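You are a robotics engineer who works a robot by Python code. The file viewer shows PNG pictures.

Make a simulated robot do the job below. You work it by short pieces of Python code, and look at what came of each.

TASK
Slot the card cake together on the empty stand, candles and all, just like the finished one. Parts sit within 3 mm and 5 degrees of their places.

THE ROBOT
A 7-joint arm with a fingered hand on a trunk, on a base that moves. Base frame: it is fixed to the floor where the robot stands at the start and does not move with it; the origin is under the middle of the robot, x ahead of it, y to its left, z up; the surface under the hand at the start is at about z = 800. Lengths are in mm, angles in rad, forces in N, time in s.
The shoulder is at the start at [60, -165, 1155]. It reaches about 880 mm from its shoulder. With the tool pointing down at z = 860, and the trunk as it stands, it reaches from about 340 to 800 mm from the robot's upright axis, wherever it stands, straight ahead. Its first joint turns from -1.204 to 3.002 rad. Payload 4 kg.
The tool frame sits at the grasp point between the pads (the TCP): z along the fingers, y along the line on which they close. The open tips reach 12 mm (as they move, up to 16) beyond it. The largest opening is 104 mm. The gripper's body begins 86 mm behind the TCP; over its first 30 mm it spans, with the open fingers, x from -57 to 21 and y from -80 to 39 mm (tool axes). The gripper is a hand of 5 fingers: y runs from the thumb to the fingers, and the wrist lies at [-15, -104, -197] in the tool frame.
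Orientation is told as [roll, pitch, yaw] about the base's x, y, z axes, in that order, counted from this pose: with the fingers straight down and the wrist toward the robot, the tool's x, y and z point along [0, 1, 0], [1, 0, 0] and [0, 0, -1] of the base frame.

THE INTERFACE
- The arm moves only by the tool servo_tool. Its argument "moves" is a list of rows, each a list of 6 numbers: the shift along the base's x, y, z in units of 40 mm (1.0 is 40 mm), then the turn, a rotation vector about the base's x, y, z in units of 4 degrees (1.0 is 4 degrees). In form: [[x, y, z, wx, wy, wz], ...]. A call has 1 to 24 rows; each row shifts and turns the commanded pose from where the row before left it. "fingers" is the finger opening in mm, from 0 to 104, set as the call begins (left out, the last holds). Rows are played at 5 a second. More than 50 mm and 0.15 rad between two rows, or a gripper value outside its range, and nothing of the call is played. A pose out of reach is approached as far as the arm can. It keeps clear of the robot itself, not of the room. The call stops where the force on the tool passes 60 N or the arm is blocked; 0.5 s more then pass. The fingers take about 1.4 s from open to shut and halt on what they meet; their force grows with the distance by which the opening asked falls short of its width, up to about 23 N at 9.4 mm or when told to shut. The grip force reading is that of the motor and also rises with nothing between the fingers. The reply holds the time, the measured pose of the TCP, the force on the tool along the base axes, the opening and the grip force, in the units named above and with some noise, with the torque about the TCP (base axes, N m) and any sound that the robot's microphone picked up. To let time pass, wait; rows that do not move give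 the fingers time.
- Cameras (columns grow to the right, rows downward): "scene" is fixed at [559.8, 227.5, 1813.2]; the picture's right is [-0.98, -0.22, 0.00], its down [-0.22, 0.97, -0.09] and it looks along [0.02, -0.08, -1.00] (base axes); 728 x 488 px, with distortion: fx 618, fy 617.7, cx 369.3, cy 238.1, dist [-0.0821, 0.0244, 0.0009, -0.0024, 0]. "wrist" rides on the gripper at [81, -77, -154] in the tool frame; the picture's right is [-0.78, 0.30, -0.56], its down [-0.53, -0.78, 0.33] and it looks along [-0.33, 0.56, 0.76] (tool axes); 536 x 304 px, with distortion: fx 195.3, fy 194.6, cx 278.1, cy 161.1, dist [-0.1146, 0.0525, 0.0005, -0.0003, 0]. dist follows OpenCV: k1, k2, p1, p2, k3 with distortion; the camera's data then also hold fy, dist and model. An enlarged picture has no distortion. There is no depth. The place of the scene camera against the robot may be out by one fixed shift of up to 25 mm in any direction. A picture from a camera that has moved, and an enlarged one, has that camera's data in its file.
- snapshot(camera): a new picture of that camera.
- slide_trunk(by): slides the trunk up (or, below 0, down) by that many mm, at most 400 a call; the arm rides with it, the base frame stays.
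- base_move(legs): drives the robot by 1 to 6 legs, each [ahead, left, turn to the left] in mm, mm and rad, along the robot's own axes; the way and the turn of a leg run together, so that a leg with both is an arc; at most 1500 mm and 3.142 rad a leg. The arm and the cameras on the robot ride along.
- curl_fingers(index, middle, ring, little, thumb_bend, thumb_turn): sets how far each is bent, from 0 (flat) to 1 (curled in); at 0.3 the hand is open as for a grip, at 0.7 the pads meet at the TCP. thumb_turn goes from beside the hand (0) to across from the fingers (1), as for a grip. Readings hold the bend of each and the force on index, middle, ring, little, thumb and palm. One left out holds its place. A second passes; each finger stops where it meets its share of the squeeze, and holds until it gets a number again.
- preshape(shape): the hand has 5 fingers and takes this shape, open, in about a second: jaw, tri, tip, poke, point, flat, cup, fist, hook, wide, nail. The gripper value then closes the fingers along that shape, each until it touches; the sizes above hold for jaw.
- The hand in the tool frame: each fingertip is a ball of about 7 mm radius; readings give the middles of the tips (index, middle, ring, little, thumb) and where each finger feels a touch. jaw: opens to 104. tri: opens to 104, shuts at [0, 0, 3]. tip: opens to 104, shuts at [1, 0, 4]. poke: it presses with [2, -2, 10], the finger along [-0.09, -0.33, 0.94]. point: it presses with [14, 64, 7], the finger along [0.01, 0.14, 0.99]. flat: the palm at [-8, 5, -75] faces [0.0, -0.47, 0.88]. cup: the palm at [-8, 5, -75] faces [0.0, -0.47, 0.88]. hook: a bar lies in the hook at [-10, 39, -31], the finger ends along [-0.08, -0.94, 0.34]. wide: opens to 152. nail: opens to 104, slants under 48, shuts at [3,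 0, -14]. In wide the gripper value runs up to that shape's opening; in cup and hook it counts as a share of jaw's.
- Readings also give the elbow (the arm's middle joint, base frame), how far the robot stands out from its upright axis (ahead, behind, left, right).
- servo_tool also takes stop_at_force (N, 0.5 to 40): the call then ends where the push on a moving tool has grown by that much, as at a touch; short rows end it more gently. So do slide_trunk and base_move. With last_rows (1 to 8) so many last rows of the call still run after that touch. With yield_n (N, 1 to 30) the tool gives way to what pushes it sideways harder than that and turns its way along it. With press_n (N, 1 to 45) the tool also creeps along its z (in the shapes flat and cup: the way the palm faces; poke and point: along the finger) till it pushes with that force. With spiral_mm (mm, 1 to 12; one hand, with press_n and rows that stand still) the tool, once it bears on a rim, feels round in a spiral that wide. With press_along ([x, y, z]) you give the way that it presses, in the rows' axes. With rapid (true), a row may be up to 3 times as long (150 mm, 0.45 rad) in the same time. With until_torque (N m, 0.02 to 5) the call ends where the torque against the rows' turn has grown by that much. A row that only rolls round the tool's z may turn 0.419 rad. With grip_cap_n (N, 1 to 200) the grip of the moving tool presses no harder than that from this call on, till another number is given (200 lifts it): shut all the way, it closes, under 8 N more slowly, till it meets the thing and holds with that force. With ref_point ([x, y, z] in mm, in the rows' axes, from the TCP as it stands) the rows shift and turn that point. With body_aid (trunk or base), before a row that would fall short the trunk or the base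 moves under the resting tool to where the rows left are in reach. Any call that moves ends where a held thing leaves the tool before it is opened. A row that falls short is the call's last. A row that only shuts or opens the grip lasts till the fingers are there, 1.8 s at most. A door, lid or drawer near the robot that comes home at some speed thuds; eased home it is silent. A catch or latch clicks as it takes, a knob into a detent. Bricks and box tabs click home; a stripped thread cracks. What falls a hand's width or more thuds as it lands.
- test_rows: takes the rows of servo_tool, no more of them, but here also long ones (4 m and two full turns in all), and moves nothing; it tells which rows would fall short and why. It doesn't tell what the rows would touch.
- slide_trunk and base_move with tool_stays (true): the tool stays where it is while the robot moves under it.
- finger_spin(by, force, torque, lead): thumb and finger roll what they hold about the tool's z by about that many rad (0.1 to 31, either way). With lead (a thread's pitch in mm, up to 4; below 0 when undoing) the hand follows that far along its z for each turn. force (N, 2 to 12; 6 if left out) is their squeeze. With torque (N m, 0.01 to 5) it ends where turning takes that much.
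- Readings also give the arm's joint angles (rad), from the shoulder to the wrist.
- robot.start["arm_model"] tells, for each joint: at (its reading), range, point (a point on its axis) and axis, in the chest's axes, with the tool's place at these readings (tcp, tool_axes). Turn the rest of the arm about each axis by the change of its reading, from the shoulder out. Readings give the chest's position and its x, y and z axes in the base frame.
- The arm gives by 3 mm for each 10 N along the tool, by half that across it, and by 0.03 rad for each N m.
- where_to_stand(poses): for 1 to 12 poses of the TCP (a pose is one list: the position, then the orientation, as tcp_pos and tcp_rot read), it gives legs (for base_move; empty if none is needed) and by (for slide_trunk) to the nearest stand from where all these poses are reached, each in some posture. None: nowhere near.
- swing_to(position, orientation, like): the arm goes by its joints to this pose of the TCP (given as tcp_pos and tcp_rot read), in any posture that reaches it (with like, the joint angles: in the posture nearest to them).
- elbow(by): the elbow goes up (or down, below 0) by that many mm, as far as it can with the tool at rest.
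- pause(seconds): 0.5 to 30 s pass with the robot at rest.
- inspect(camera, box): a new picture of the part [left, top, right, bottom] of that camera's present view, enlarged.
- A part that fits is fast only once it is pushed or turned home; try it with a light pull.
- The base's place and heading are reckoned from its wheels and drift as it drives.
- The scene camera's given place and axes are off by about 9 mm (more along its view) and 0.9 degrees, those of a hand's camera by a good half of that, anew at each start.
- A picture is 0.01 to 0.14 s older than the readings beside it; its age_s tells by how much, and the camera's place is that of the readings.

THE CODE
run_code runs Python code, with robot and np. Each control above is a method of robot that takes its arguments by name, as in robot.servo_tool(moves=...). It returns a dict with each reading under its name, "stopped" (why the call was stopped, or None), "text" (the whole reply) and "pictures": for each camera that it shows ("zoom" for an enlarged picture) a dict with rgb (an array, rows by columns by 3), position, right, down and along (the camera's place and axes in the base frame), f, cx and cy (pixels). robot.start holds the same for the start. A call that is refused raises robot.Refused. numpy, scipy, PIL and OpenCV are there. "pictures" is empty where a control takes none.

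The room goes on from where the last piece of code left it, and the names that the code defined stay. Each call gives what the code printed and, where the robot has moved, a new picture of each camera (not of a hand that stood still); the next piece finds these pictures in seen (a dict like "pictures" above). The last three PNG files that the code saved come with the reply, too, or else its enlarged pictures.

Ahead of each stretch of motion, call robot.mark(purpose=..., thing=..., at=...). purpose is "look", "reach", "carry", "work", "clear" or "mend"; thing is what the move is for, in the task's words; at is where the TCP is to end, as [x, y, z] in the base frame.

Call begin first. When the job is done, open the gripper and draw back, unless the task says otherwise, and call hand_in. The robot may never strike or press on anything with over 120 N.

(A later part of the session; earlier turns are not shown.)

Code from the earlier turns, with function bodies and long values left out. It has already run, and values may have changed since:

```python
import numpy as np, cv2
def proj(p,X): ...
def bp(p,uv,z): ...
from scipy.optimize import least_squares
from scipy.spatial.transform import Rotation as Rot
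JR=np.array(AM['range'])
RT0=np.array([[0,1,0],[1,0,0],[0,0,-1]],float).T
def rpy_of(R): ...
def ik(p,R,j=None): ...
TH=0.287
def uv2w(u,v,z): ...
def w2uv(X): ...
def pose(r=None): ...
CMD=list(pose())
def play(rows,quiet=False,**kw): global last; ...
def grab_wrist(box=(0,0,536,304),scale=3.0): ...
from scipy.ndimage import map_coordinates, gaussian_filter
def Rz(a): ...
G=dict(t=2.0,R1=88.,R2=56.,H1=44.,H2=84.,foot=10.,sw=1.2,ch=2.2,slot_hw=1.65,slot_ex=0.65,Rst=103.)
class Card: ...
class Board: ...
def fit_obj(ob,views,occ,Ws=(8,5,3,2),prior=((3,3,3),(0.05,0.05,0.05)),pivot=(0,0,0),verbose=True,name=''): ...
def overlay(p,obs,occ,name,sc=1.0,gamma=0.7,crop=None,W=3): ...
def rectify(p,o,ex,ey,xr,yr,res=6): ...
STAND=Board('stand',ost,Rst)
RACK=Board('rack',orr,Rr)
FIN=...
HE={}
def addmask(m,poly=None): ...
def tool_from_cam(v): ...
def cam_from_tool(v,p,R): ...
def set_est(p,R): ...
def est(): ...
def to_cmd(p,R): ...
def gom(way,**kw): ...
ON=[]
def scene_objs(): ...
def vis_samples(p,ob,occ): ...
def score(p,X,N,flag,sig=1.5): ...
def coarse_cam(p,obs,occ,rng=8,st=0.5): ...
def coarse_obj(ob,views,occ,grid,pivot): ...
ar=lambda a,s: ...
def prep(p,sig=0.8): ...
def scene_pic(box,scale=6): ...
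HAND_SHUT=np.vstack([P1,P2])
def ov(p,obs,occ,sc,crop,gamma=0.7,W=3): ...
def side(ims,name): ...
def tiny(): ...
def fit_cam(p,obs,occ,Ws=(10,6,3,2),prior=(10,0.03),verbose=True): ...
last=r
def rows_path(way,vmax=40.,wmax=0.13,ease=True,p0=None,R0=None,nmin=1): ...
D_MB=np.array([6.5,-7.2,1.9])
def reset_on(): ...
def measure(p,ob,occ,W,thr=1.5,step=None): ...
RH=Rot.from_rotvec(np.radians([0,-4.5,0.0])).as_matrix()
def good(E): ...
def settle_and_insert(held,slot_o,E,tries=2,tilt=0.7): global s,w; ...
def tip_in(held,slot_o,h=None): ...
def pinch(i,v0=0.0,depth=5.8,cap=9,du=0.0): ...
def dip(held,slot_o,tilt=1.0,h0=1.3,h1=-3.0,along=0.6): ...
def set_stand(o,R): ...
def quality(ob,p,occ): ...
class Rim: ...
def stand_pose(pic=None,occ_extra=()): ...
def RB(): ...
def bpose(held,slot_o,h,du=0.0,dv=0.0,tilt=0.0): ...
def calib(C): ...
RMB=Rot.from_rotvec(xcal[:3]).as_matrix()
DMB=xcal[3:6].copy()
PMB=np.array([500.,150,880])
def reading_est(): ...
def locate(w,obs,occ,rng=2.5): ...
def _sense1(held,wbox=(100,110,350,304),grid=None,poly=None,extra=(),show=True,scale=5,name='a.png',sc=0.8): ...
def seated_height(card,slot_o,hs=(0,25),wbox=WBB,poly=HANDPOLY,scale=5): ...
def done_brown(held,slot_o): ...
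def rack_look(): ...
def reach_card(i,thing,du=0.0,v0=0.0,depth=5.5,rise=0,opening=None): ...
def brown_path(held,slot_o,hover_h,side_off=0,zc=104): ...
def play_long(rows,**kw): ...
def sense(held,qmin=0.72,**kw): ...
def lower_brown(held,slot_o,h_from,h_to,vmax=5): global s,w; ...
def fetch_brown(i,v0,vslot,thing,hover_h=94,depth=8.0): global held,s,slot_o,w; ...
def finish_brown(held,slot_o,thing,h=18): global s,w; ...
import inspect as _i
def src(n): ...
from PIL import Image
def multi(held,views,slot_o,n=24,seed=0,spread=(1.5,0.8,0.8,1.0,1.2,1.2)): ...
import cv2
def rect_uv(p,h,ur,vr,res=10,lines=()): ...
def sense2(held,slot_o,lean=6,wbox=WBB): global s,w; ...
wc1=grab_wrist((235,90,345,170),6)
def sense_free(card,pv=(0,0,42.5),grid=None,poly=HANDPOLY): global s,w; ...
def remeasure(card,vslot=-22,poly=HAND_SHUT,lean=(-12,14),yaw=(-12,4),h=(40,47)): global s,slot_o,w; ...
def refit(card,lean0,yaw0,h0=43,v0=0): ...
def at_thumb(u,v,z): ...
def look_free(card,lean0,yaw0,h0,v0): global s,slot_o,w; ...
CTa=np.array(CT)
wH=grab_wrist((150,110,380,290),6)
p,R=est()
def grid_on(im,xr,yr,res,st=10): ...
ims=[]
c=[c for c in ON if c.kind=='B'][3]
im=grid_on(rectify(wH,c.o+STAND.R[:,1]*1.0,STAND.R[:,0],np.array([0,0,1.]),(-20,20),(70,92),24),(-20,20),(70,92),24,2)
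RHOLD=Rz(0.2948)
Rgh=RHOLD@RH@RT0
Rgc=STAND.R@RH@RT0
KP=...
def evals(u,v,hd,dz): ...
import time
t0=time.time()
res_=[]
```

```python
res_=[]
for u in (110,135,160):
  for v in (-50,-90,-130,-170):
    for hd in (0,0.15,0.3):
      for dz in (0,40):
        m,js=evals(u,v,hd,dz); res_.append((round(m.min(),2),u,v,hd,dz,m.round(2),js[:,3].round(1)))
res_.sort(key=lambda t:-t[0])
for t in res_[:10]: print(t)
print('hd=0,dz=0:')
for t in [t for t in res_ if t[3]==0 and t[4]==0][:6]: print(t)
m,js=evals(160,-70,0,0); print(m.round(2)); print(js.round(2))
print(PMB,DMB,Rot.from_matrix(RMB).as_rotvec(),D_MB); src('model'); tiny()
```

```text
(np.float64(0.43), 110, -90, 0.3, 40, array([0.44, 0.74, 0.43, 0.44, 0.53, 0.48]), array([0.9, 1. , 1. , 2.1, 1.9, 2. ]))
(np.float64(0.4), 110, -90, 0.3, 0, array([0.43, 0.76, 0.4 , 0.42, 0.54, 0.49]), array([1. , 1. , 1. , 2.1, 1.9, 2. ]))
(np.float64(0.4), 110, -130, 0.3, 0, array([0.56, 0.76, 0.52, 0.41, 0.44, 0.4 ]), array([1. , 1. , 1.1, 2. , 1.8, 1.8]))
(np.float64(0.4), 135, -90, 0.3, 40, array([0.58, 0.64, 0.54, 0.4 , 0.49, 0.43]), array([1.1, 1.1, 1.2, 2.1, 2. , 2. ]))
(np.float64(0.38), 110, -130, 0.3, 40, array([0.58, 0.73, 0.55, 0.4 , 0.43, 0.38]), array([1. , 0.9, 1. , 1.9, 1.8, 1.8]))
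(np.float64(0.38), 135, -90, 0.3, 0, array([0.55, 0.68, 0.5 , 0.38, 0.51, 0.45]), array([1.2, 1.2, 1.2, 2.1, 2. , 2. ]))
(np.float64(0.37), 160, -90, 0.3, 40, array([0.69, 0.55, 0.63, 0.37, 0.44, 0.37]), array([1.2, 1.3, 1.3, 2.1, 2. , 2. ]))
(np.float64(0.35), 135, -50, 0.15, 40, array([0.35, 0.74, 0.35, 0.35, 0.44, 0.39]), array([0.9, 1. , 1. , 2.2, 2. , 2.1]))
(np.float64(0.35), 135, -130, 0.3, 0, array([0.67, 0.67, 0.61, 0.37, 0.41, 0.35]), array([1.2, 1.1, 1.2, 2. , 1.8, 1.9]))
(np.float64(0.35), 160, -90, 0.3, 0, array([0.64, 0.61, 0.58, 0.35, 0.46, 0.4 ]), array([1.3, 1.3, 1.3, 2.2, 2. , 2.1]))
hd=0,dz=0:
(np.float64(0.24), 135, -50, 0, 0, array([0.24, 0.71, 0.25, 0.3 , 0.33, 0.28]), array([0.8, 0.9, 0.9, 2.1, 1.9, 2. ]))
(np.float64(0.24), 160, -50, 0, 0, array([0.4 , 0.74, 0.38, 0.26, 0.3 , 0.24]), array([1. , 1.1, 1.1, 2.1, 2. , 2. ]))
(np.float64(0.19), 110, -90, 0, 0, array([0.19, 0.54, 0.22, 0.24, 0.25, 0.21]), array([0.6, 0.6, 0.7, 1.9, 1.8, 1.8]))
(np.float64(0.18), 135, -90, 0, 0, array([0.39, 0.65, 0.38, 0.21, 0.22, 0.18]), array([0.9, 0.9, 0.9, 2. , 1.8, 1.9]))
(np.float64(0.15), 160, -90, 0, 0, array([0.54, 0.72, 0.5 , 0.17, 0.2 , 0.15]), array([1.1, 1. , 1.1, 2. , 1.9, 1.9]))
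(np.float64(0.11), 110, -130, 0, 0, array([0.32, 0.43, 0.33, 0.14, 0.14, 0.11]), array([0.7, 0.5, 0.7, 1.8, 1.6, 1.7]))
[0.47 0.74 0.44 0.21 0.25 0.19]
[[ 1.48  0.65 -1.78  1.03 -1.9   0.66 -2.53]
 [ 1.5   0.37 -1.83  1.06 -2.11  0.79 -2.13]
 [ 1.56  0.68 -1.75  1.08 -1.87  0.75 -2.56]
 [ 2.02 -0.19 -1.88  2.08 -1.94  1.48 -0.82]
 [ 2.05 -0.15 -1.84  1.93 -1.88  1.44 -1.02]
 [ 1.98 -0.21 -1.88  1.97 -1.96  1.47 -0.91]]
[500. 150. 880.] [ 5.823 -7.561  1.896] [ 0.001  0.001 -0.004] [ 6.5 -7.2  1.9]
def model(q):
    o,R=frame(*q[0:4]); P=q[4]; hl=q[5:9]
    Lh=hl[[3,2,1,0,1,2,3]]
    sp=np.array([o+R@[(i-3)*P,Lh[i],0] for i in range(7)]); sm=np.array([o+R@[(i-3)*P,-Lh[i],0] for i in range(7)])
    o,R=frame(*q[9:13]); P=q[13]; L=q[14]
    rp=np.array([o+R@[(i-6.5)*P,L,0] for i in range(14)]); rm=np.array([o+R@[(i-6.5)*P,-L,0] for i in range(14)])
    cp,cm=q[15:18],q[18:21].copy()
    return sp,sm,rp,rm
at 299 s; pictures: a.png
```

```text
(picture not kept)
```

```python
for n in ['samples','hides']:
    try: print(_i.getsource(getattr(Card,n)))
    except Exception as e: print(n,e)
print([k for k in Card.__dict__]); 
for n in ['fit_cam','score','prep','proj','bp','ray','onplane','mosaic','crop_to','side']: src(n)
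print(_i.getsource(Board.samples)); print(HE); print(HAND_SHUT.round(3).tolist()); tiny()
```

```text
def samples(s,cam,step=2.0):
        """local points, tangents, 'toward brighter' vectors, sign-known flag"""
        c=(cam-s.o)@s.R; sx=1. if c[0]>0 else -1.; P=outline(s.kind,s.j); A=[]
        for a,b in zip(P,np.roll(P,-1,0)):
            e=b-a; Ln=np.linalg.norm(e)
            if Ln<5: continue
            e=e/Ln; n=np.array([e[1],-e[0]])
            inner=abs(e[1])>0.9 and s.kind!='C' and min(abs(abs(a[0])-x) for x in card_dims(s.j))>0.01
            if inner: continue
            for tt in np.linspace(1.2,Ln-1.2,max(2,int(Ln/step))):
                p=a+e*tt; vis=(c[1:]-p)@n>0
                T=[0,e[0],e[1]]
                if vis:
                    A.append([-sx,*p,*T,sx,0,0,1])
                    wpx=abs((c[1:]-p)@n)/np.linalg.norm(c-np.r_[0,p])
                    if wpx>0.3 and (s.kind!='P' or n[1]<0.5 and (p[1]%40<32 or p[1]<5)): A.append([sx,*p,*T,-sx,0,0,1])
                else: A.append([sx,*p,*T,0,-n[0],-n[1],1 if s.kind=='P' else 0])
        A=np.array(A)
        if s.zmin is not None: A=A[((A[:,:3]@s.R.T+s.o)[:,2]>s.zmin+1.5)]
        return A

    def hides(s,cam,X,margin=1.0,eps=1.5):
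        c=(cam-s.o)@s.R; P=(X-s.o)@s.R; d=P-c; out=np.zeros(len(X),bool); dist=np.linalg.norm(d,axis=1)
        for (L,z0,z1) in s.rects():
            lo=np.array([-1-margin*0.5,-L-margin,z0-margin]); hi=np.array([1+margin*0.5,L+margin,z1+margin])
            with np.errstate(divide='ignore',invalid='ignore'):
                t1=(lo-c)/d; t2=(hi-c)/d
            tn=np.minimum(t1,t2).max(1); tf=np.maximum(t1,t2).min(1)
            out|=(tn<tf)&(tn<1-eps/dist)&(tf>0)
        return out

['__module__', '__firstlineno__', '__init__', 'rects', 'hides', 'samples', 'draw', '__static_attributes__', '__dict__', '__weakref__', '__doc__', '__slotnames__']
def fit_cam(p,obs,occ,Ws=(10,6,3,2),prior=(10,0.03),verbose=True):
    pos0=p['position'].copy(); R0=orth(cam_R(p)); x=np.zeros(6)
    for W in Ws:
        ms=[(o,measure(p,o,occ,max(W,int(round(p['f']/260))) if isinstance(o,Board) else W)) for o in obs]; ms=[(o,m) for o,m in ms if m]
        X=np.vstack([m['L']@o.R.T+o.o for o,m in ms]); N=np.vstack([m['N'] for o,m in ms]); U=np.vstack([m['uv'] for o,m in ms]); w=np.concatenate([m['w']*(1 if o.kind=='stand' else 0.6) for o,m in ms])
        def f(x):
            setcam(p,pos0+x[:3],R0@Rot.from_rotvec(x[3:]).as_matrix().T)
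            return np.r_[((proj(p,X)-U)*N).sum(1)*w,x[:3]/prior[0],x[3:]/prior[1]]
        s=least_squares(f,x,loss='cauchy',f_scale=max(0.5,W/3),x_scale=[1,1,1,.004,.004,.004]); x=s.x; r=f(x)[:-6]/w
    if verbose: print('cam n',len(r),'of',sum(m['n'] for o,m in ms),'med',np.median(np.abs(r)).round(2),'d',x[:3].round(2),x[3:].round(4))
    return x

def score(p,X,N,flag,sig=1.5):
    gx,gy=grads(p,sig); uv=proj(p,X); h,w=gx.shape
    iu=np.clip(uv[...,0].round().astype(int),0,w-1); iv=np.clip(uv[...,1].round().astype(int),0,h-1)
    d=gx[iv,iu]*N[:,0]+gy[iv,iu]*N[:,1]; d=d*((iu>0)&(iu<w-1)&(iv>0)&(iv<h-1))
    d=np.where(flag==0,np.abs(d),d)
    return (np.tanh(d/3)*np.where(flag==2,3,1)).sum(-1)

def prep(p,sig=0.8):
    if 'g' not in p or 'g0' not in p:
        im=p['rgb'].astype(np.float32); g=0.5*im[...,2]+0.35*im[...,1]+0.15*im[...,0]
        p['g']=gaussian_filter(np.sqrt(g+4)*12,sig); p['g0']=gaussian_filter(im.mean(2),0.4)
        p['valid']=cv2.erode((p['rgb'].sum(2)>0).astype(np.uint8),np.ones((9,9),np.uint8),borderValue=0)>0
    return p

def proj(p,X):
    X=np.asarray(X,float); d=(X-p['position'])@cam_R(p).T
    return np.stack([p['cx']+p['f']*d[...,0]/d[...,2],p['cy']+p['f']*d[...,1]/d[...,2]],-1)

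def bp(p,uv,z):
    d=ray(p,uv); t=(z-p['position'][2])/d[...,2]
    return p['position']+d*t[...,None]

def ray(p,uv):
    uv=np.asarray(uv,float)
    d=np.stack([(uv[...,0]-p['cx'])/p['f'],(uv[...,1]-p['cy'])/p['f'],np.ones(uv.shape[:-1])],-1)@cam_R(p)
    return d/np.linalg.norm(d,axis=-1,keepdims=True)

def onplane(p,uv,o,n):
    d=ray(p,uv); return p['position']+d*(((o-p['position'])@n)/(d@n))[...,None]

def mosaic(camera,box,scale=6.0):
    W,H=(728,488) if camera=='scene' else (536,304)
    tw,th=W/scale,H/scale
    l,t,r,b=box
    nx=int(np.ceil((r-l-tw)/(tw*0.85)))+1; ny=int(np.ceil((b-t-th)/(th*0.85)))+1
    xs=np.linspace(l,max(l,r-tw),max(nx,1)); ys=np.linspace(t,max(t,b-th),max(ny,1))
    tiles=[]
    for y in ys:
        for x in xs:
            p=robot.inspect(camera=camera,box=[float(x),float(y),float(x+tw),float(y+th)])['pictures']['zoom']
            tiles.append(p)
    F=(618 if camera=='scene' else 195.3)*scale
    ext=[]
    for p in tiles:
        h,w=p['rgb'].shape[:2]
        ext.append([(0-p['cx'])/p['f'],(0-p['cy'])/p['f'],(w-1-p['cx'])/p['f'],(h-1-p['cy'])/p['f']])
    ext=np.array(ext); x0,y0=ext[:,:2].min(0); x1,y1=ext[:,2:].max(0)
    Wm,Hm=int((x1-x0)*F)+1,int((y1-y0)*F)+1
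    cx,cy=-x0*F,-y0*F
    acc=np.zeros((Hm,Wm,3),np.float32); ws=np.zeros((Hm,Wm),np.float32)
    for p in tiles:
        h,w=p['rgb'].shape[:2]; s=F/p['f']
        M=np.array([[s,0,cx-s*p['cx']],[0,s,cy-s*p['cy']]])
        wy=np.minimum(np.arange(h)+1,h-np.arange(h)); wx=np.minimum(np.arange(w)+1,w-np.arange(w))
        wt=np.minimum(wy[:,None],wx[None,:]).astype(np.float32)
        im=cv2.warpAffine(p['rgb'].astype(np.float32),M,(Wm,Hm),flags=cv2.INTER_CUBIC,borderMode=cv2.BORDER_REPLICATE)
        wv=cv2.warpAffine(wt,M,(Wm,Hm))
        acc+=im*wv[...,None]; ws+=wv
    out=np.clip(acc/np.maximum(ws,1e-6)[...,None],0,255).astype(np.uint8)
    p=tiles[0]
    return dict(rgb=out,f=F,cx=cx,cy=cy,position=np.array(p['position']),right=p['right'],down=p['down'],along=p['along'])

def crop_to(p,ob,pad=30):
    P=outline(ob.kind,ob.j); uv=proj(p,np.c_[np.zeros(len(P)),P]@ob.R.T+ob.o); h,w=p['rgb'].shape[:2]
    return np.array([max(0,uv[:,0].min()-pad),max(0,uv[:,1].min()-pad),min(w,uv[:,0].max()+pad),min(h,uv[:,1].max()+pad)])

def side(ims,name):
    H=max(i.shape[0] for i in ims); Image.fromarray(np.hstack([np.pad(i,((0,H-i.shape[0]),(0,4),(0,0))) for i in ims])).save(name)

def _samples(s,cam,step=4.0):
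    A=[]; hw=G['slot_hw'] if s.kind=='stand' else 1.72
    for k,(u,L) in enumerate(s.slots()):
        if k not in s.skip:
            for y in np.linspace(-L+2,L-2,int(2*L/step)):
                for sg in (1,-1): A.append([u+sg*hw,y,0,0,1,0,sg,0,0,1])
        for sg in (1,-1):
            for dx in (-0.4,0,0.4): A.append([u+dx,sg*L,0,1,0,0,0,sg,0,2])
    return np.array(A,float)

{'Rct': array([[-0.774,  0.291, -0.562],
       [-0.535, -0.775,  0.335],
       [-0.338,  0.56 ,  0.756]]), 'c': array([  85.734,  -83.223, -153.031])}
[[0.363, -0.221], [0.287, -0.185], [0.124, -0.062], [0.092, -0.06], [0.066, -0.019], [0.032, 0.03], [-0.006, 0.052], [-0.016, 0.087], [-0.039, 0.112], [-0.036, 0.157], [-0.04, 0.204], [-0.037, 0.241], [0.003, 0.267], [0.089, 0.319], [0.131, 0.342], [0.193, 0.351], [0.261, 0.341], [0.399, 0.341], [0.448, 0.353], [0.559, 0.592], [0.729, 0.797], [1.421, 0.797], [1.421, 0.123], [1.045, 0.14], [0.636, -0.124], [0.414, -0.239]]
at 299 s; pictures: a.png
```

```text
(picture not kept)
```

```python
G.update(cw=7.0,chh=48.0,cfl=14.4,cd=8.0,fw=2.7)
BANDS=[(0,4.5),(7.8,13.45),(16.9,22.5),(26.0,31.6),(35.1,40.7)]   # blue, measured down from the body's top
class Candle(Card):
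    def __init__(s,o,R,zmin=None): Card.__init__(s,'C',0,o,R,zmin)
    def rects(s): return [(7,0,G['chh']),(3.5,G['chh'],G['chh']+11)]
    def samples(s,cam,step=1.2):
        c=(cam-s.o)@s.R; sx=1. if c[0]>0 else -1.; A=[]; H=G['chh']; w_=G['cw']
        for a,b in BANDS:
            z1,z0=H-a,H-b
            for y in np.arange(-w_+1,w_-0.9,step):
                if not(a==0 and abs(y)<4) and not(z1<G['cd']+1 and abs(y)<3): A.append([sx,y,z1,0,1,0,0,0,-1,1])
                if not(z0<G['cd']+1 and abs(y)<3): A.append([sx,y,z0,0,1,0,0,0,1,1])
            for z in np.arange(z0+0.8,z1-0.7,step*0.7):
                A+=[[sx,w_,z,0,0,1,0,-1,0,1],[sx,-w_,z,0,0,1,0,1,0,1]]
        A=np.array(A,float)
        if s.zmin is not None: A=A[((A[:,:3]@s.R.T+s.o)[:,2]>s.zmin+1.0)]
        return A
def blue(p):
    q={k:v for k,v in p.items() if not k.startswith('gr') and k not in('g','g0','valid')}; prep(q)
    im=p['rgb'].astype(np.float32); b=(im[...,2]-im[...,0])/(im.mean(2)+25)
    q['g']=gaussian_filter(np.clip(b,0.0,0.7)*140,0.8); return q
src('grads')
sh=scene_pic([140,40,200,195]); sb=blue(sh); wb=blue(addmask(wc1))
CAND=[]
for k,t in enumerate(CTa[::-1]):
    c=Candle(np.r_[t[:2],822+35.8-48],RHOLD,zmin=821.5); CAND.append(c)
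    views=[sb]+([wb] if k<2 else [])
    d=coarse_obj(c,views,[],[ar(2,0.4),ar(2,0.4),[0],[0],ar(3,1),[0]],(0,0,44))
    fit_obj(c,views,[],Ws=(3,2,2),pivot=(0,0,44),prior=((2,2,0.5 if k<2 else 0.1),(0.003,0.04,0.01)),name=str(k))
    print('    top',w2uv(c.o+c.R@[0,0,48]).round(2),'slot',w2uv(c.o+c.R@[0,0,11]).round(2),np.degrees(Rot.from_matrix(RHOLD.T@c.R).as_rotvec()).round(2))
side([ov(sb,CAND,[],1.0,(0,0,720,1000)),ov(wb,CAND[:2],[],1.0,(0,0,700,500))],'a.png')
```

```text
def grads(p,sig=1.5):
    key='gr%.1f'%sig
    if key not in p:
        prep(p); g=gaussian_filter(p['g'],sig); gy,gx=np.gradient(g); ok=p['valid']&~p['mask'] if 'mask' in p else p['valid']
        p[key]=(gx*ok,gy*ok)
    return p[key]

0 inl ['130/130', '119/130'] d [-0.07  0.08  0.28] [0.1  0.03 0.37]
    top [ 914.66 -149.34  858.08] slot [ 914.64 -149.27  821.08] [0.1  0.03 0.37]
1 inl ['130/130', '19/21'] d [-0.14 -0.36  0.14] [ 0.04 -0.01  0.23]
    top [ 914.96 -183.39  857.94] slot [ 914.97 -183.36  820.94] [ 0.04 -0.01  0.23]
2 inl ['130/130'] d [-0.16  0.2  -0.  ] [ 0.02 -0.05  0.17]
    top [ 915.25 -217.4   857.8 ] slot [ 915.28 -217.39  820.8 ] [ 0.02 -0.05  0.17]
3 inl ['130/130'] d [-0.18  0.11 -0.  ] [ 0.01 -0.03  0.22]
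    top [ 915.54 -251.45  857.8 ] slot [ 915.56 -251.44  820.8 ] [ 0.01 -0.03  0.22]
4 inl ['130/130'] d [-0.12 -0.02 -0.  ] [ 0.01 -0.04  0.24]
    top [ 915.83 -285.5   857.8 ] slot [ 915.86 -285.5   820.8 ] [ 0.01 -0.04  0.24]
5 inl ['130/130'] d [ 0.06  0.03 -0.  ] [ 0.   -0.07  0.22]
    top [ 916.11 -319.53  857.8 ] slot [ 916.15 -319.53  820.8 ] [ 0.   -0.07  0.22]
at 299 s; pictures: a.png
```

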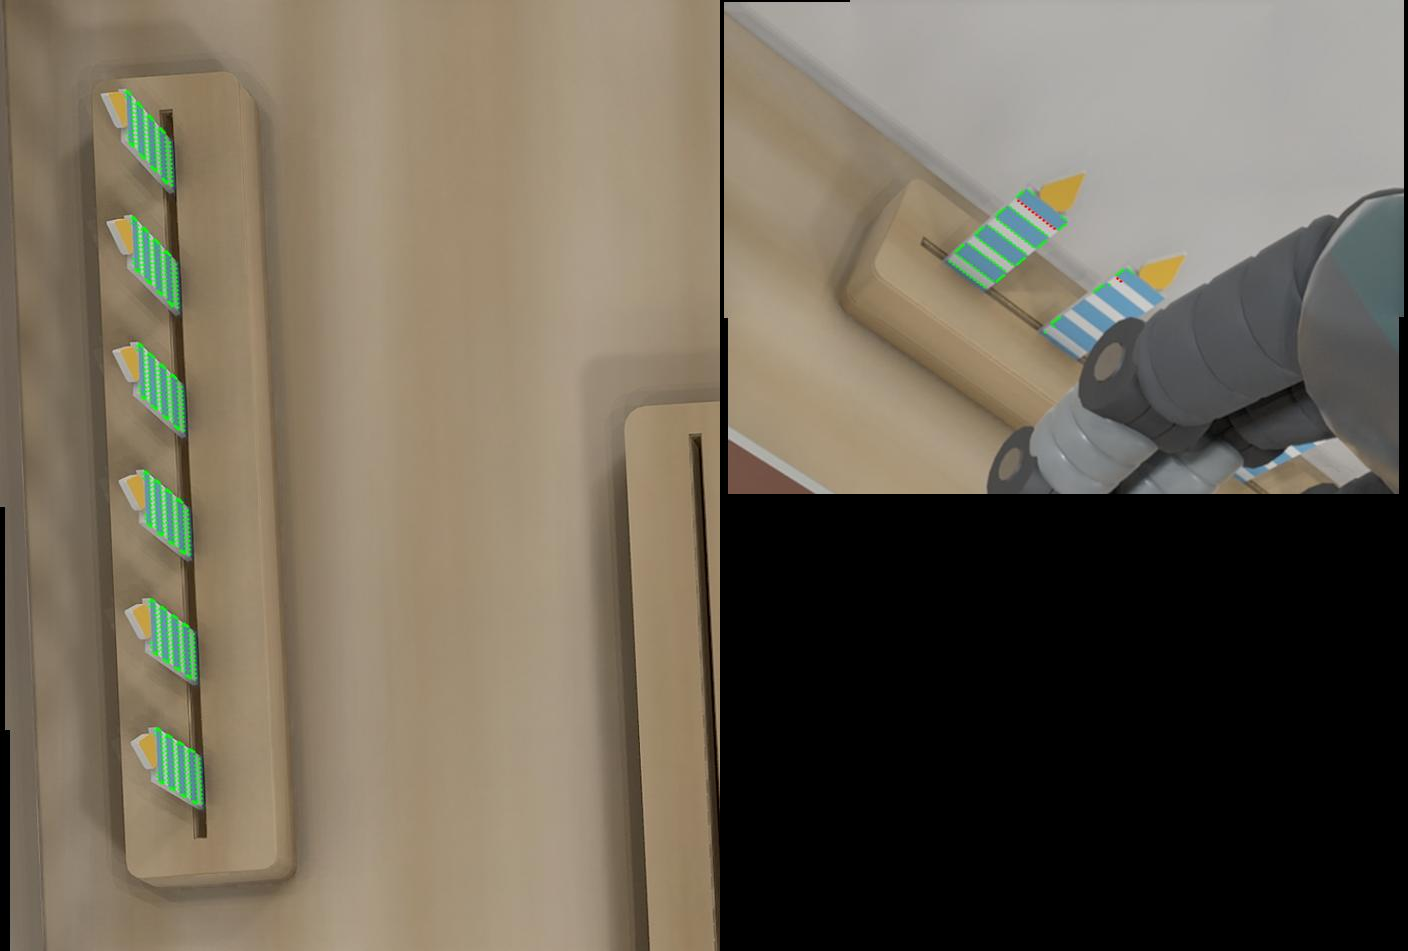

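```python
for c in CAND: c.o[2]=810.0
RHOLD=Rz(0.2955); Rgh=RHOLD@RH@RT0
for c in CAND: t=c.o+c.R@[0,0,30]; c.R=RHOLD.copy(); c.o=t-[0,0,30]
def cgrasp(c,depth=3.5,du=0.0,dv=0.0):
    Rg=c.R@RH@RT0; return c.o+c.R@[du,dv,G['chh']-depth]-Rg@[0,0,3.4],Rg
robot.mark(purpose='reach',thing='first candle',at=(cgrasp(CAND[0])[0]-D_MB).tolist())
p,R=est(); Rpre=Rz(-0.3)@Rgh
Rm=Rot.from_rotvec(Rot.from_matrix(Rpre@R.T).as_rotvec()*0.15).as_matrix()@R
way=[(p+[0,0,32],R),(p+STAND.R@[15,-20,62],Rm),(uv2w(620,-110,985),Rpre)]
rows=rows_path([to_cmd(*x) for x in way],38,0.135); t=robot.test_rows(moves=rows)['text']; print(len(rows),t[:200])
assert 'every row' in t
r=play(rows,fingers=8.5); print(r['joint angles'])
rb=robot.base_move(legs=[[58,-222,0.3]]); last=rb; print(rb['text']); CMD[0],CMD[1]=pose(rb)
print(w2uv(np.r_[rb['robot x, y, heading'][:2],0]),w2uv(pose()[0]))
```

```text
13 every row is in reach
fingertips at the last pose, as now bent (base frame): [[634.0, 85.0, 980.0], [633.0, 67.0, 981.0], [609.0, 50.0, 1038.0], [607.0, 39.0, 1044.0], [606.0, 76.0, 979.0]]
t302.0 tcp [619.5, 76.3, 982.8] [0.008, -0.076, -0.003] lag [-1.1 -2.1 -0. ] [ 0.002 -0.004 -0.003] F [-0.6, -0.3, 0.0] T [-0.02, -0.04, 0.0] w 8.1 ff [0.0, 0.1, 0.0, 0.1, 0.0, 0.1] stop None
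    ["joints allow a turn about the tool's z of: [5.236, -0.873]"]
[2.082, 0.96, -2.157, 1.99, -2.115, 1.14, -1.665]
clock: 304.5
tcp_pos: [749.0, 88.5, 982.6]
tcp_rot: [0.01, -0.078, 0.301]
contact_force: [-0.1, 0.1, -0.4]
ft_torque: [0.0, -0.01, 0.0]
width: 8.1
grip_force: 0.0
shape: tri
bend: [0.66, 0.67, 0.95, 0.96, 0.67, 1.0]
finger forces: [0.0, 0.0, 0.1, 0.1, 0.0, 0.1]
fingertips: [[9.1, 10.9, 4.3], [-8.9, 10.9, 3.4], [-25.1, -8.0, -55.3], [-34.9, -7.7, -62.0], [-0.3, -12.3, 2.8]]
joint angles: [2.082, 0.962, -2.157, 1.993, -2.121, 1.14, -1.66]
elbow: [599.2, -268.2, 1249.4]
trunk travel left (down, up): [-651.0, 259.0]
robot x, y, heading: [152.0, -53.2, 0.599]
stands out: [619.0, 240.0, 240.0, 516.0]
chest position: [154.9, -52.6, 1155.5]
chest axes: [[0.8276, 0.5613, -0.0025], [-0.5613, 0.8276, 0.0032], [0.0039, -0.0013, 1.0]]
[130.723 -94.052   0.   ] [ 743.416 -127.144  982.6  ]
at 304 s; pictures: scene, wrist
```

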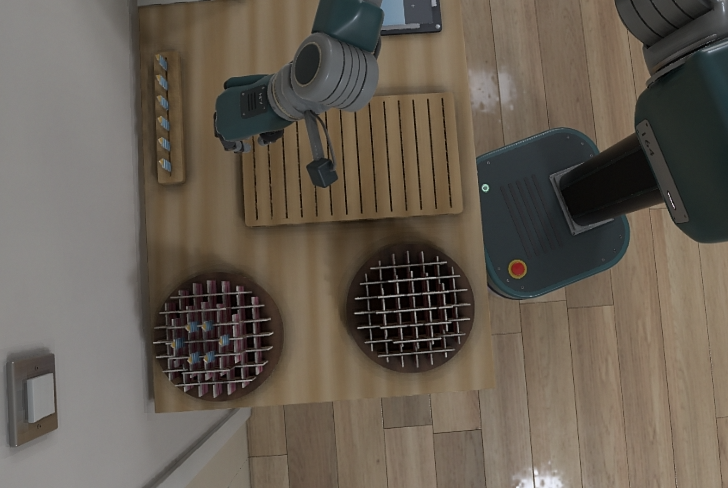

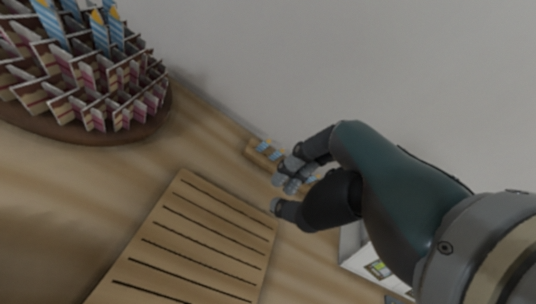

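```python
w=addmask(grab_wrist((0,0,400,304),4)); p0,R0=reading_est(); cam_from_tool(w,p0,R0)
print(coarse_cam(w,[RACK]+FIN,scene_objs(),rng=14,st=1.0))
fit_cam(w,[RACK]+FIN,scene_objs(),Ws=(8,5,3,2,2),prior=(5,0.01))
pf,Rf=tool_from_cam(w); print((pf-p0).round(2),np.degrees(Rot.from_matrix(Rf@R0.T).as_rotvec()).round(3))
print([quality(o,w,scene_objs()).round(2) if quality(o,w,scene_objs()) else 0 for o in [RACK]+FIN], quality(CAND[0],blue(w),[]))
overlay(w,[RACK]+FIN,scene_objs(),'a.png',1.0)
```

```text
(array([ 4., -7.,  3.]), np.float64(1554.8531340373224))
cam n 2050 of 2249 med 0.41 d [-1.44  1.94 -3.17] [ 0.002 -0.003 -0.007]
[ 2.67 -5.51  0.07] [ 0.129 -0.18  -0.388]
[np.float64(0.86), np.float64(0.9), np.float64(0.8), np.float64(0.89), np.float64(0.82), np.float64(0.57), np.float64(0.53), np.float64(0.68), np.float64(0.81), np.float64(0.76), np.float64(0.79), np.float64(0.7), np.float64(0.81), np.float64(0.8), np.float64(1.0)] 0.9153846153846154
at 304 s; pictures: a.png
```

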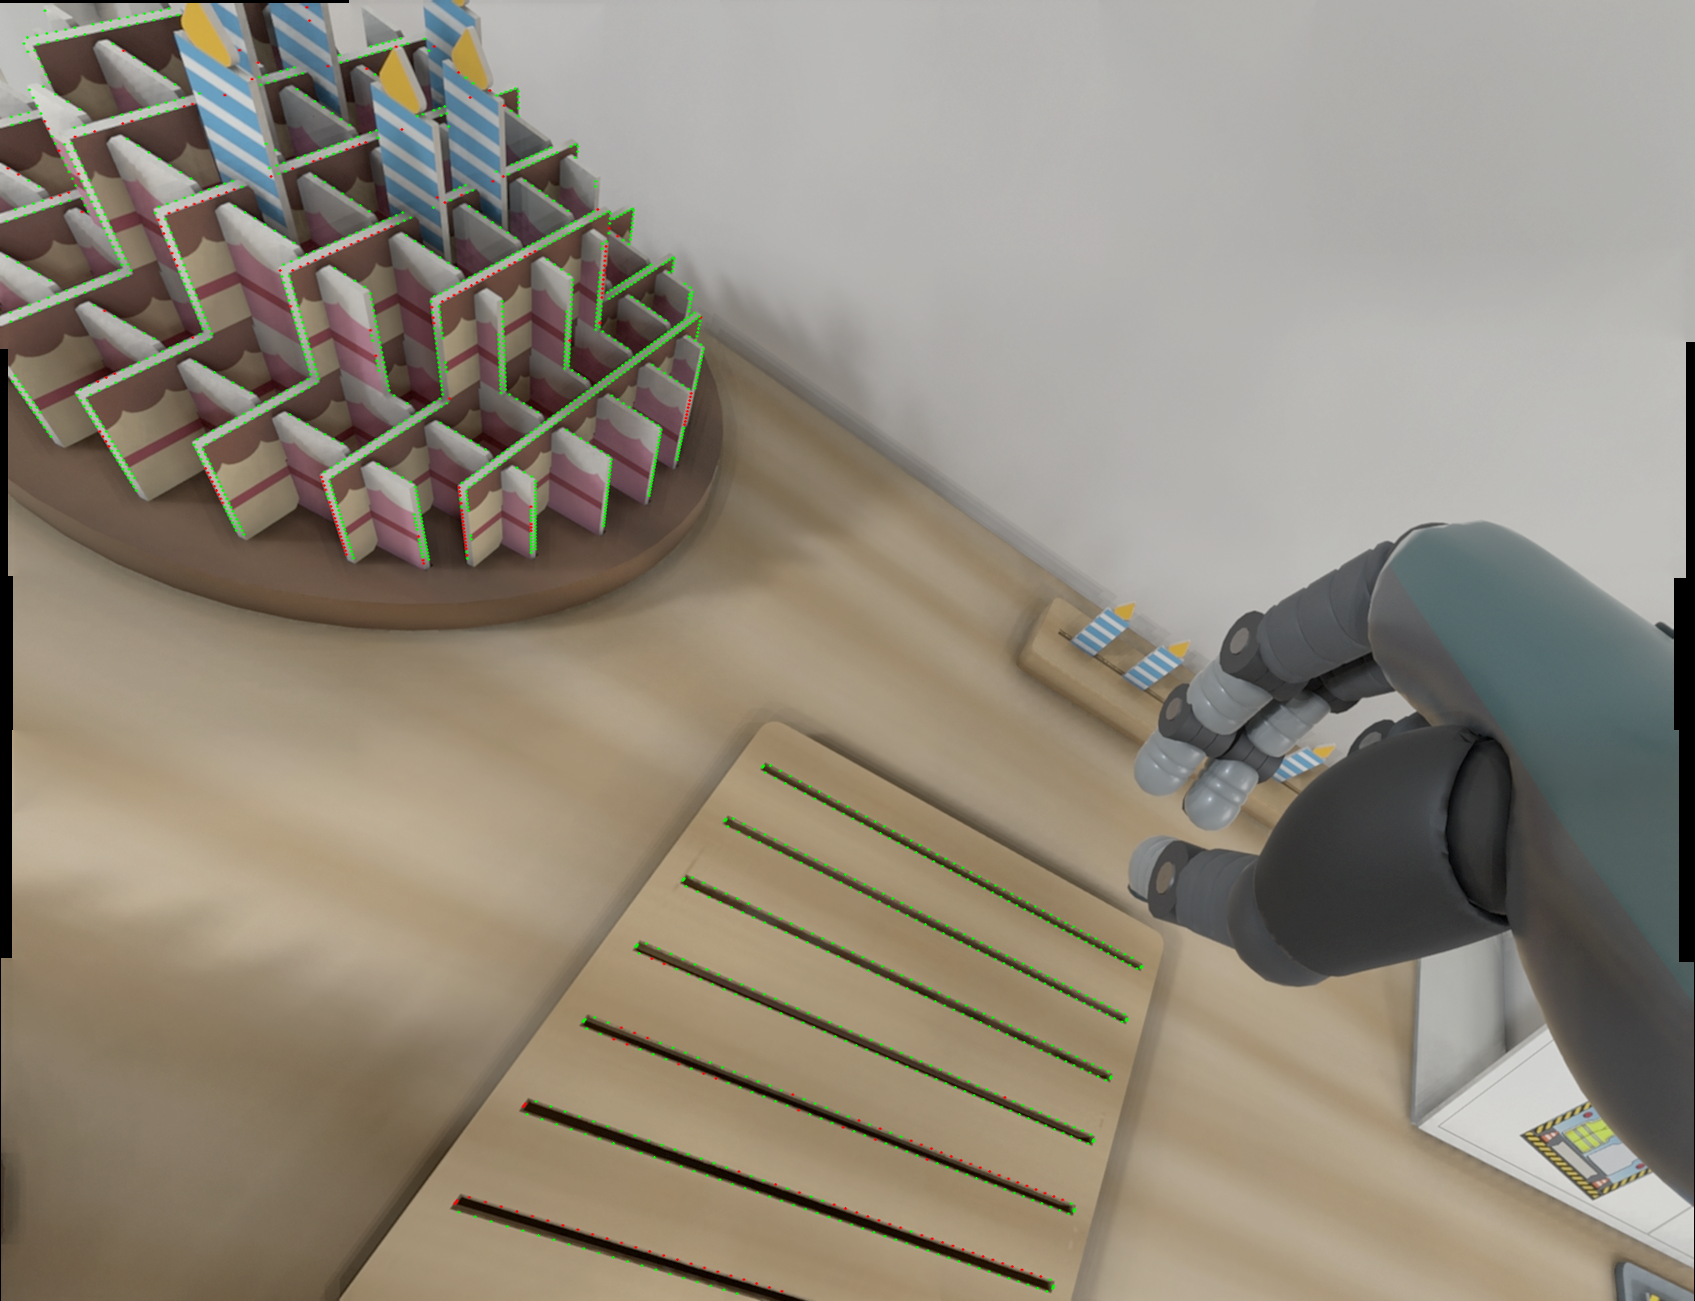

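```python
pr,Rr=pose(); dR=Rot.from_matrix(Rf@R0.T).as_rotvec()*[0.5,0.5,1]
RMB=Rot.from_rotvec(dR).as_matrix()@RMB; PMB=pr.copy(); DMB=pf-pr; D_MB=DMB.copy(); set_est(*reading_est()); print(DMB)
print('wall foot',[w2uv(bp(w,np.array(q),802.)).round(1) for q in [(740,342),(900,460),(1040,565)]])
def reach_candle(k,thing,way0=(),opening=None):
    c=CAND[k]; gp,Rg=cgrasp(c); robot.mark(purpose='reach',thing=thing,at=(gp-D_MB).tolist())
    way=list(way0)+[(gp+RHOLD@[-28,0,58],Rg),(gp+RHOLD@[-3,0,36],Rg),(gp+RHOLD@[-1,0,22],Rg)]
    rows=rows_path([to_cmd(*x) for x in way],38,0.135); t=robot.test_rows(moves=rows)['text']
    assert 'every row' in t,t
    r=play(rows,**({} if opening is None else dict(fingers=opening))); print(len(rows),r['joint angles'])
def holder_look(k,poly=None,free=False):
    global w,wb
    w=addmask(grab_wrist((120,60,380,304),5),poly); obs=[RACK]+FIN
    locate(w,obs,scene_objs())
    if free:
        q={a:b for a,b in w.items()}; p0,R0=reading_est(); fit_cam(q,obs,scene_objs(),Ws=(3,2,2),prior=(5,0.01)); pf,Rf=tool_from_cam(q); print('free',((pf-p0)@RHOLD).round(2),np.degrees(Rot.from_matrix(Rf@R0.T).as_rotvec()@RHOLD).round(3))
    wb=blue(w); print('candle fit',[round(float(quality(c,wb,[])),2) for c in CAND[k:]])
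    c=CAND[k]; print('tips in candle',[((est()[0]+est()[1]@np.array(last['fingertips'][i])-c.o)@c.R).round(1).tolist() for i in (0,1,4)])
    overlay(wb,CAND[k:],[],'a.png',1.0)
reach_candle(0,'first candle'); holder_look(0,free=True)
```

```text
[  8.361 -14.09    1.664]
wall foot [array([971.3,  70.5, 802. ]), array([968.6, -20.7, 802. ]), array([ 964.8, -112.5,  802. ])]
t306.3 tcp [909.7, 131.4, 879.2] [0.002, -0.078, 0.304] lag [-0.2  2.   1. ] [ 0.004  0.001 -0.002] F [0.5, 0.2, 0.1] T [-0.02, 0.0, 0.02] w 8.1 ff [0.1, 0.0, 0.0, 0.0, 0.0, 0.1] stop None
    ["joints allow a turn about the tool's z of: [1.396, -0.349]"]
7 [1.733, 0.682, -2.152, 1.236, -2.012, 0.737, -1.944]
Traceback (most recent call last):
  File "code144", line 19, in <module>
    reach_candle(0,'first candle'); holder_look(0,free=True)
                                    ~~~~~~~~~~~^^^^^^^^^^^^^
  File "code144", line 13, in holder_look
    locate(w,obs,scene_objs())
    ~~~~~~^^^^^^^^^^^^^^^^^^^^
  File "code82", line 25, in locate
    X=np.vstack([m['L']@o.R.T+o.o for o,m in ms]); N=np.vstack([m['N'] for o,m in ms]); U=np.vstack([m['uv'] for o,m in ms]); wt=np.concatenate([m['w']*(0.35 if o.kind=='rack' or o in FIN else 0.8) for o,m in ms])
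ValueError: need at least one array to concatenate
at 306 s; pictures: scene, wrist, 2871_zoom.png, 2872_zoom.png, 2873_zoom.png
```

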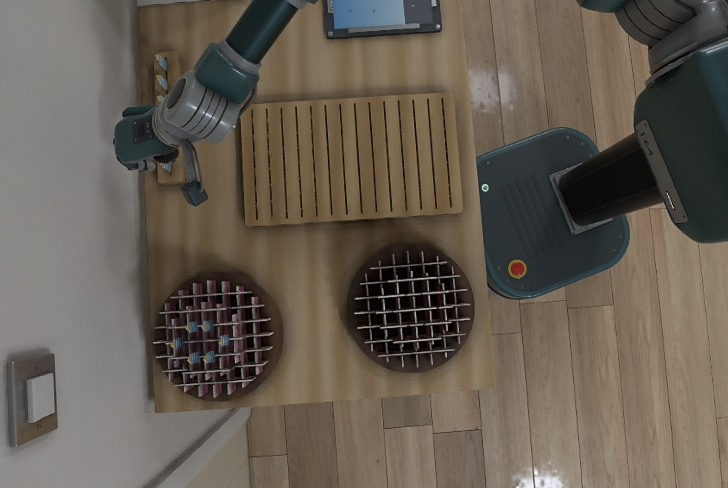

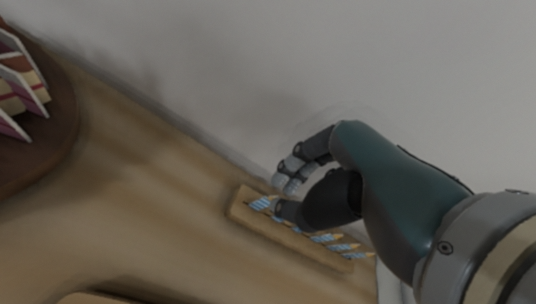

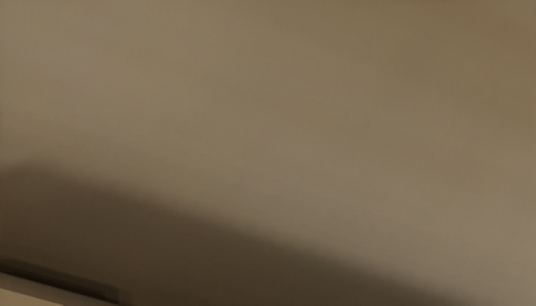

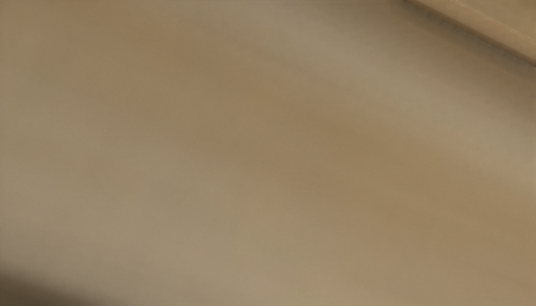

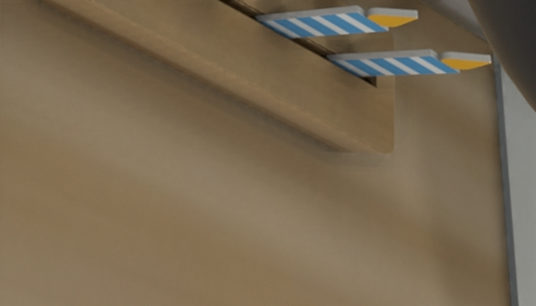

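```python
def locate_c(wb,cs,rng=3):
    p0,R0=reading_est(); cam_from_tool(wb,p0,R0)
    S_=[vis_samples(wb,o,cs) for o in cs]; A=np.vstack([t[0] for t in S_]); X=np.vstack([t[1] for t in S_]); N=np.vstack([t[2] for t in S_])
    g=np.arange(-rng,rng+.01,0.4); D=np.array([(a,b,0) for a in g for b in g]); sc=score(wb,X[None]-D[:,None,:],N,A[:,9]); x=np.r_[D[sc.argmax()],0,0,0]
    cam_from_tool(wb,p0+x[:3],R0)
    for W in (4,3,2):
        ms=[(o,measure(wb,o,cs,W)) for o in cs]; ms=[(o,m) for o,m in ms if m and len(m['w'])]
        X=np.vstack([m['L']@o.R.T+o.o for o,m in ms]); N=np.vstack([m['N'] for o,m in ms]); U=np.vstack([m['uv'] for o,m in ms]); wt=np.concatenate([m['w']*0.5 for o,m in ms])
        def f(x):
            cam_from_tool(wb,p0+x[:3],Rot.from_rotvec(x[3:]).as_matrix()@R0)
            r=((proj(wb,X)-U)*N).sum(1)*wt; c=max(0.5,W/3)
            return np.r_[np.sign(r)*c*np.sqrt(np.log1p((r/c)**2)),x[:3]/[0.9,0.9,0.6],x[3:]/0.0008]
        x=least_squares(f,x,x_scale=[1,1,1,.004,.004,.004]).x; f(x)
    r=((proj(wb,X)-U)*N).sum(1)
    print('cam inl',(np.abs(r)<0.8).sum(),'of',sum(m['n'] for o,m in ms),'vs reading',(x[:3]@RHOLD).round(2),np.degrees(x[3:]@RHOLD).round(2))
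    set_est(*tool_from_cam(wb))
def holder_look(k,poly=None):
    global w,wb
    w=addmask(grab_wrist((215,160,385,275),6),poly); wb=blue(w); locate_c(wb,CAND[k:])
    c=CAND[k]; print('tips in candle',[((est()[0]+est()[1]@np.array(last['fingertips'][i])-c.o)@c.R).round(1).tolist() for i in (0,1,4)])
    overlay(wb,CAND[k:],CAND[k:],'a.png',1.2)
holder_look(0)
```

```text
cam inl 373 of 377 vs reading [ 0.44 -0.31 -0.25] [-0.05  0.01  0.1 ]
tips in candle [[10.8, 9.2, 67.4], [10.7, -8.8, 68.2], [-12.5, -0.2, 67.0]]
at 306 s; pictures: a.png
```

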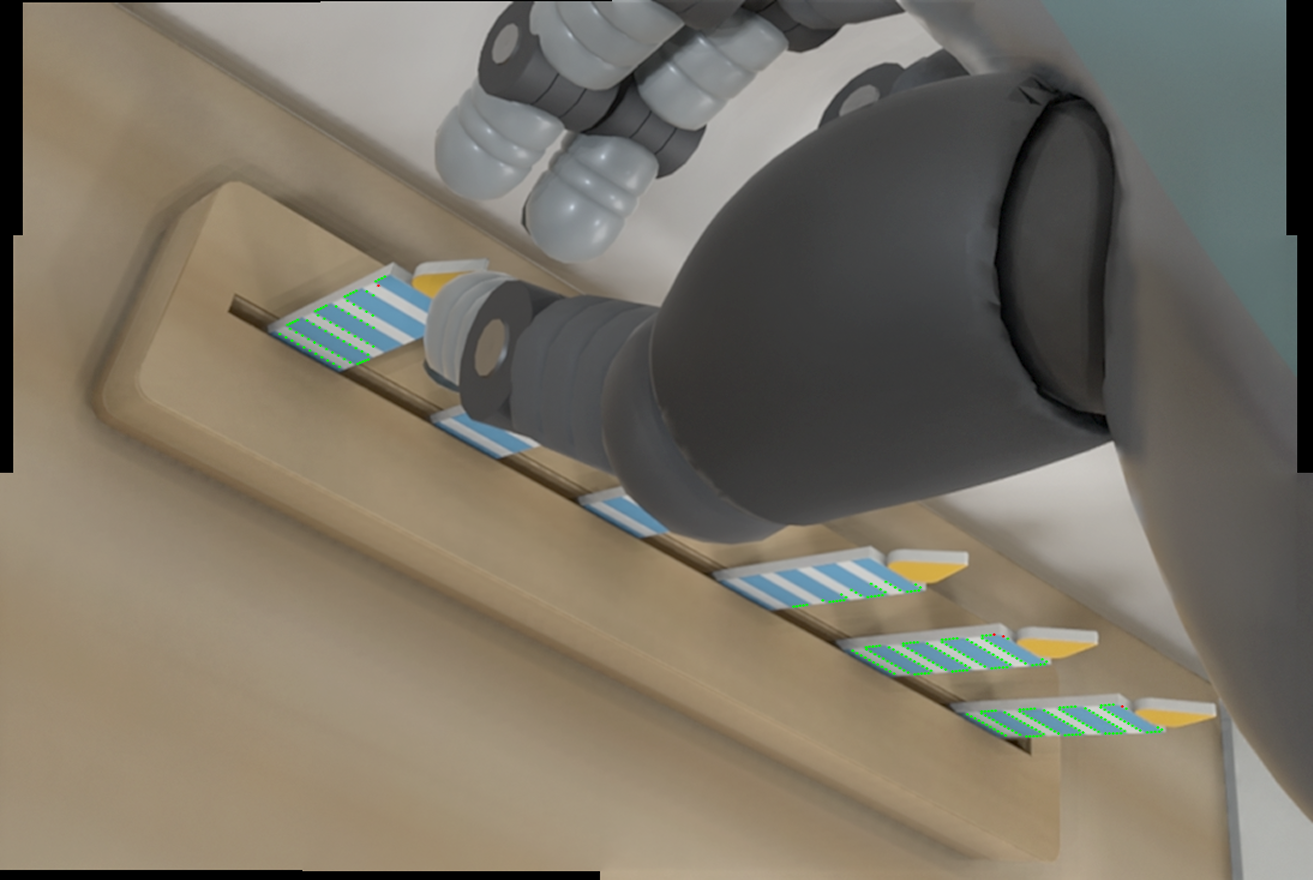

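```python
gp,Rg=cgrasp(CAND[0],du=0.2)
r=gom([(gp+[0,0,13],Rg),(gp,Rg)],vmax=5,stop_at_force=2.5)
holder_look(0)
```

```text
t308.0 tcp [910.0, 130.2, 856.2] [0.002, -0.076, 0.304] lag [-0.3  0.7  0.9] [ 0.006  0.003 -0.002] F [-0.4, 0.1, -0.4] T [0.01, -0.02, 0.01] w 8.1 ff [0.1, 0.0, 0.0, 0.0, 0.0, 0.0] stop None
    ["joints allow a turn about the tool's z of: [1.396, -0.349]"]
cam inl 282 of 304 vs reading [ 0.96 -0.36 -0.51] [-0.02 -0.    0.06]
tips in candle [[11.2, 7.9, 44.1], [11.2, -10.1, 44.9], [-12.0, -1.5, 43.8]]
at 308 s; pictures: scene, wrist, a.png
```

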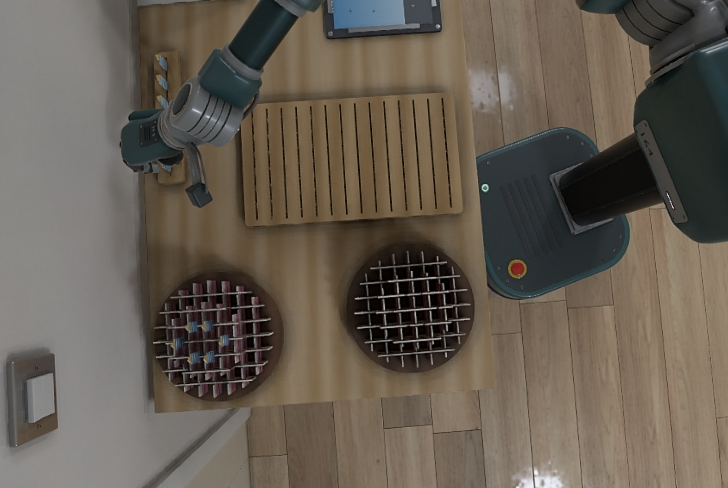

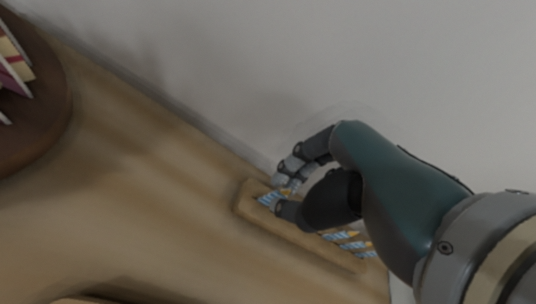

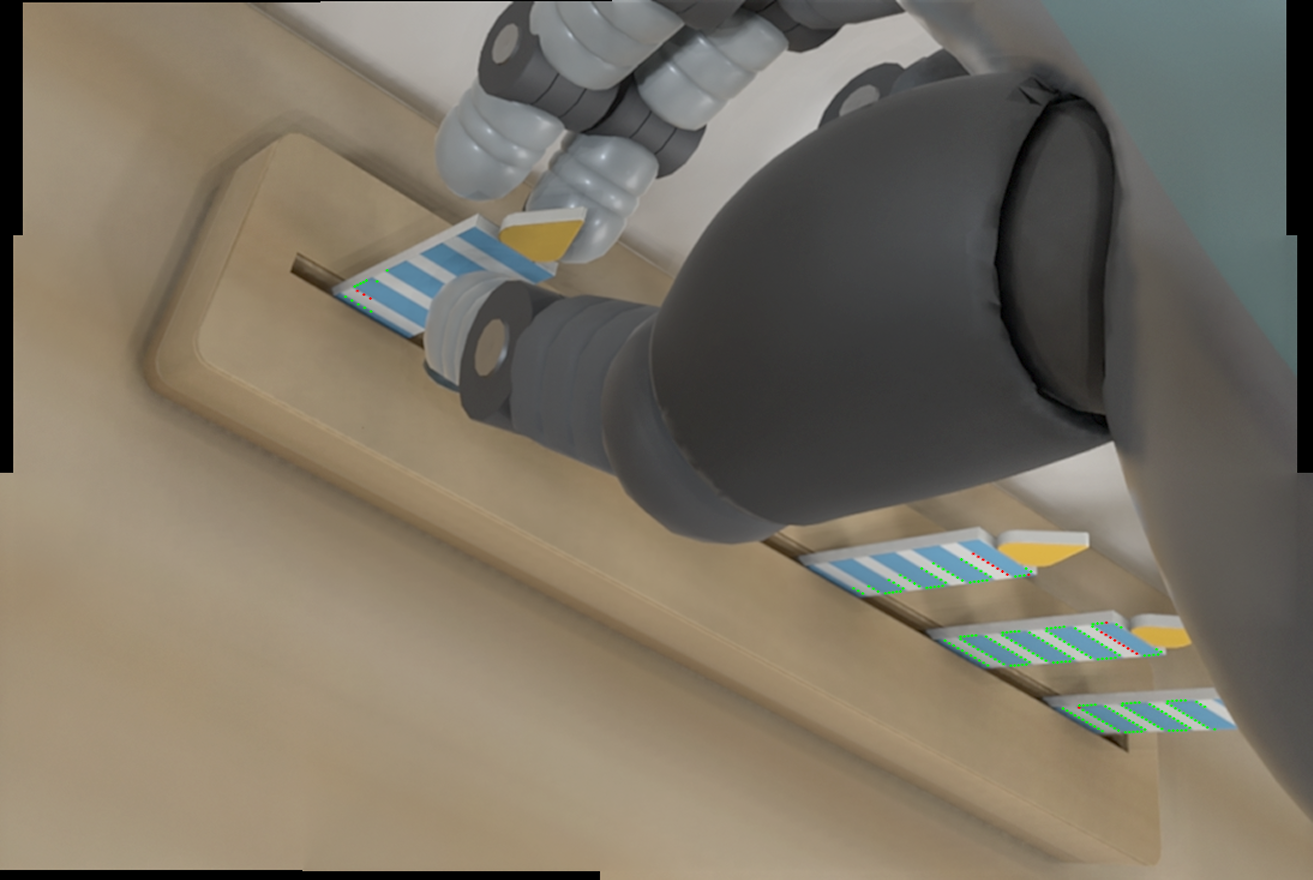

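```python
def poly_from(px,p,sc): return (np.array(px,float)/sc-[p['cx'],p['cy']])/p['f']
THUMB_OPEN=poly_from([(418,330),(425,290),(458,263),(525,268),(565,286),(650,298),(675,225),(800,125),(1040,55),(2400,0),(2400,1500),(1313,850),(1105,452),(790,535),(720,555),(605,482),(465,432),(418,385)],w,1.2)
w=addmask(w,THUMB_OPEN); wb=blue(w); locate_c(wb,CAND)
c=CAND[0]; tips=np.array([(est()[0]+est()[1]@np.array(last['fingertips'][i])-c.o)@c.R for i in (0,1,4)]); print(tips.round(1).tolist())
gp,Rg=cgrasp(c,du=0.0); d=gp-est()[0]; print((d@RHOLD).round(2))
r=play([np.r_[d/40,0,0,0].tolist()],quiet=True)
r=play([[0]*6]*4,fingers=0.6,grip_cap_n=3); print(r['fingertips'],r['grip_force'])
w=grab_wrist((215,160,385,275),6); Image.fromarray(cv2.resize((255*(w['rgb']/255.)**0.7).astype(np.uint8),None,fx=1.2,fy=1.2,interpolation=cv2.INTER_CUBIC)).save('a.png')
```

```text
cam inl 427 of 456 vs reading [ 0.87 -0.26 -0.57] [-0.05 -0.01  0.09]
[[11.1, 8.0, 44.0], [11.1, -10.0, 44.9], [-12.1, -1.4, 43.7]]
[-0.21  1.1   0.43]
t309.5 tcp [909.8, 131.3, 855.9] [0.002, -0.078, 0.304] lag [0.  0.8 0.1] [ 0.006  0.001 -0.002] F [-0.1, -0.5, 0.8] T [0.01, 0.02, -0.05] w 0.2 ff [1.5, 2.8, 0.0, 0.0, 3.8, 0.0] stop None
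    ['mean force: [0.04, -0.07, 0.52]', 'touch: [[8.0, 0.6, 4.4], [-5.6, 0.7, 4.5], -, -, [-0.3, -1.6, 4.5]]', "joints allow a turn about the tool's z of: [1.396, -0.349]"]
[[9.2, 4.1, 3.8], [-9.0, 4.4, 5.1], [-25.2, -5.9, -60.2], [-36.4, -6.6, -65.8], [0.3, -6.9, 3.3]] 3.4
at 310 s; pictures: scene, wrist, a.png
```

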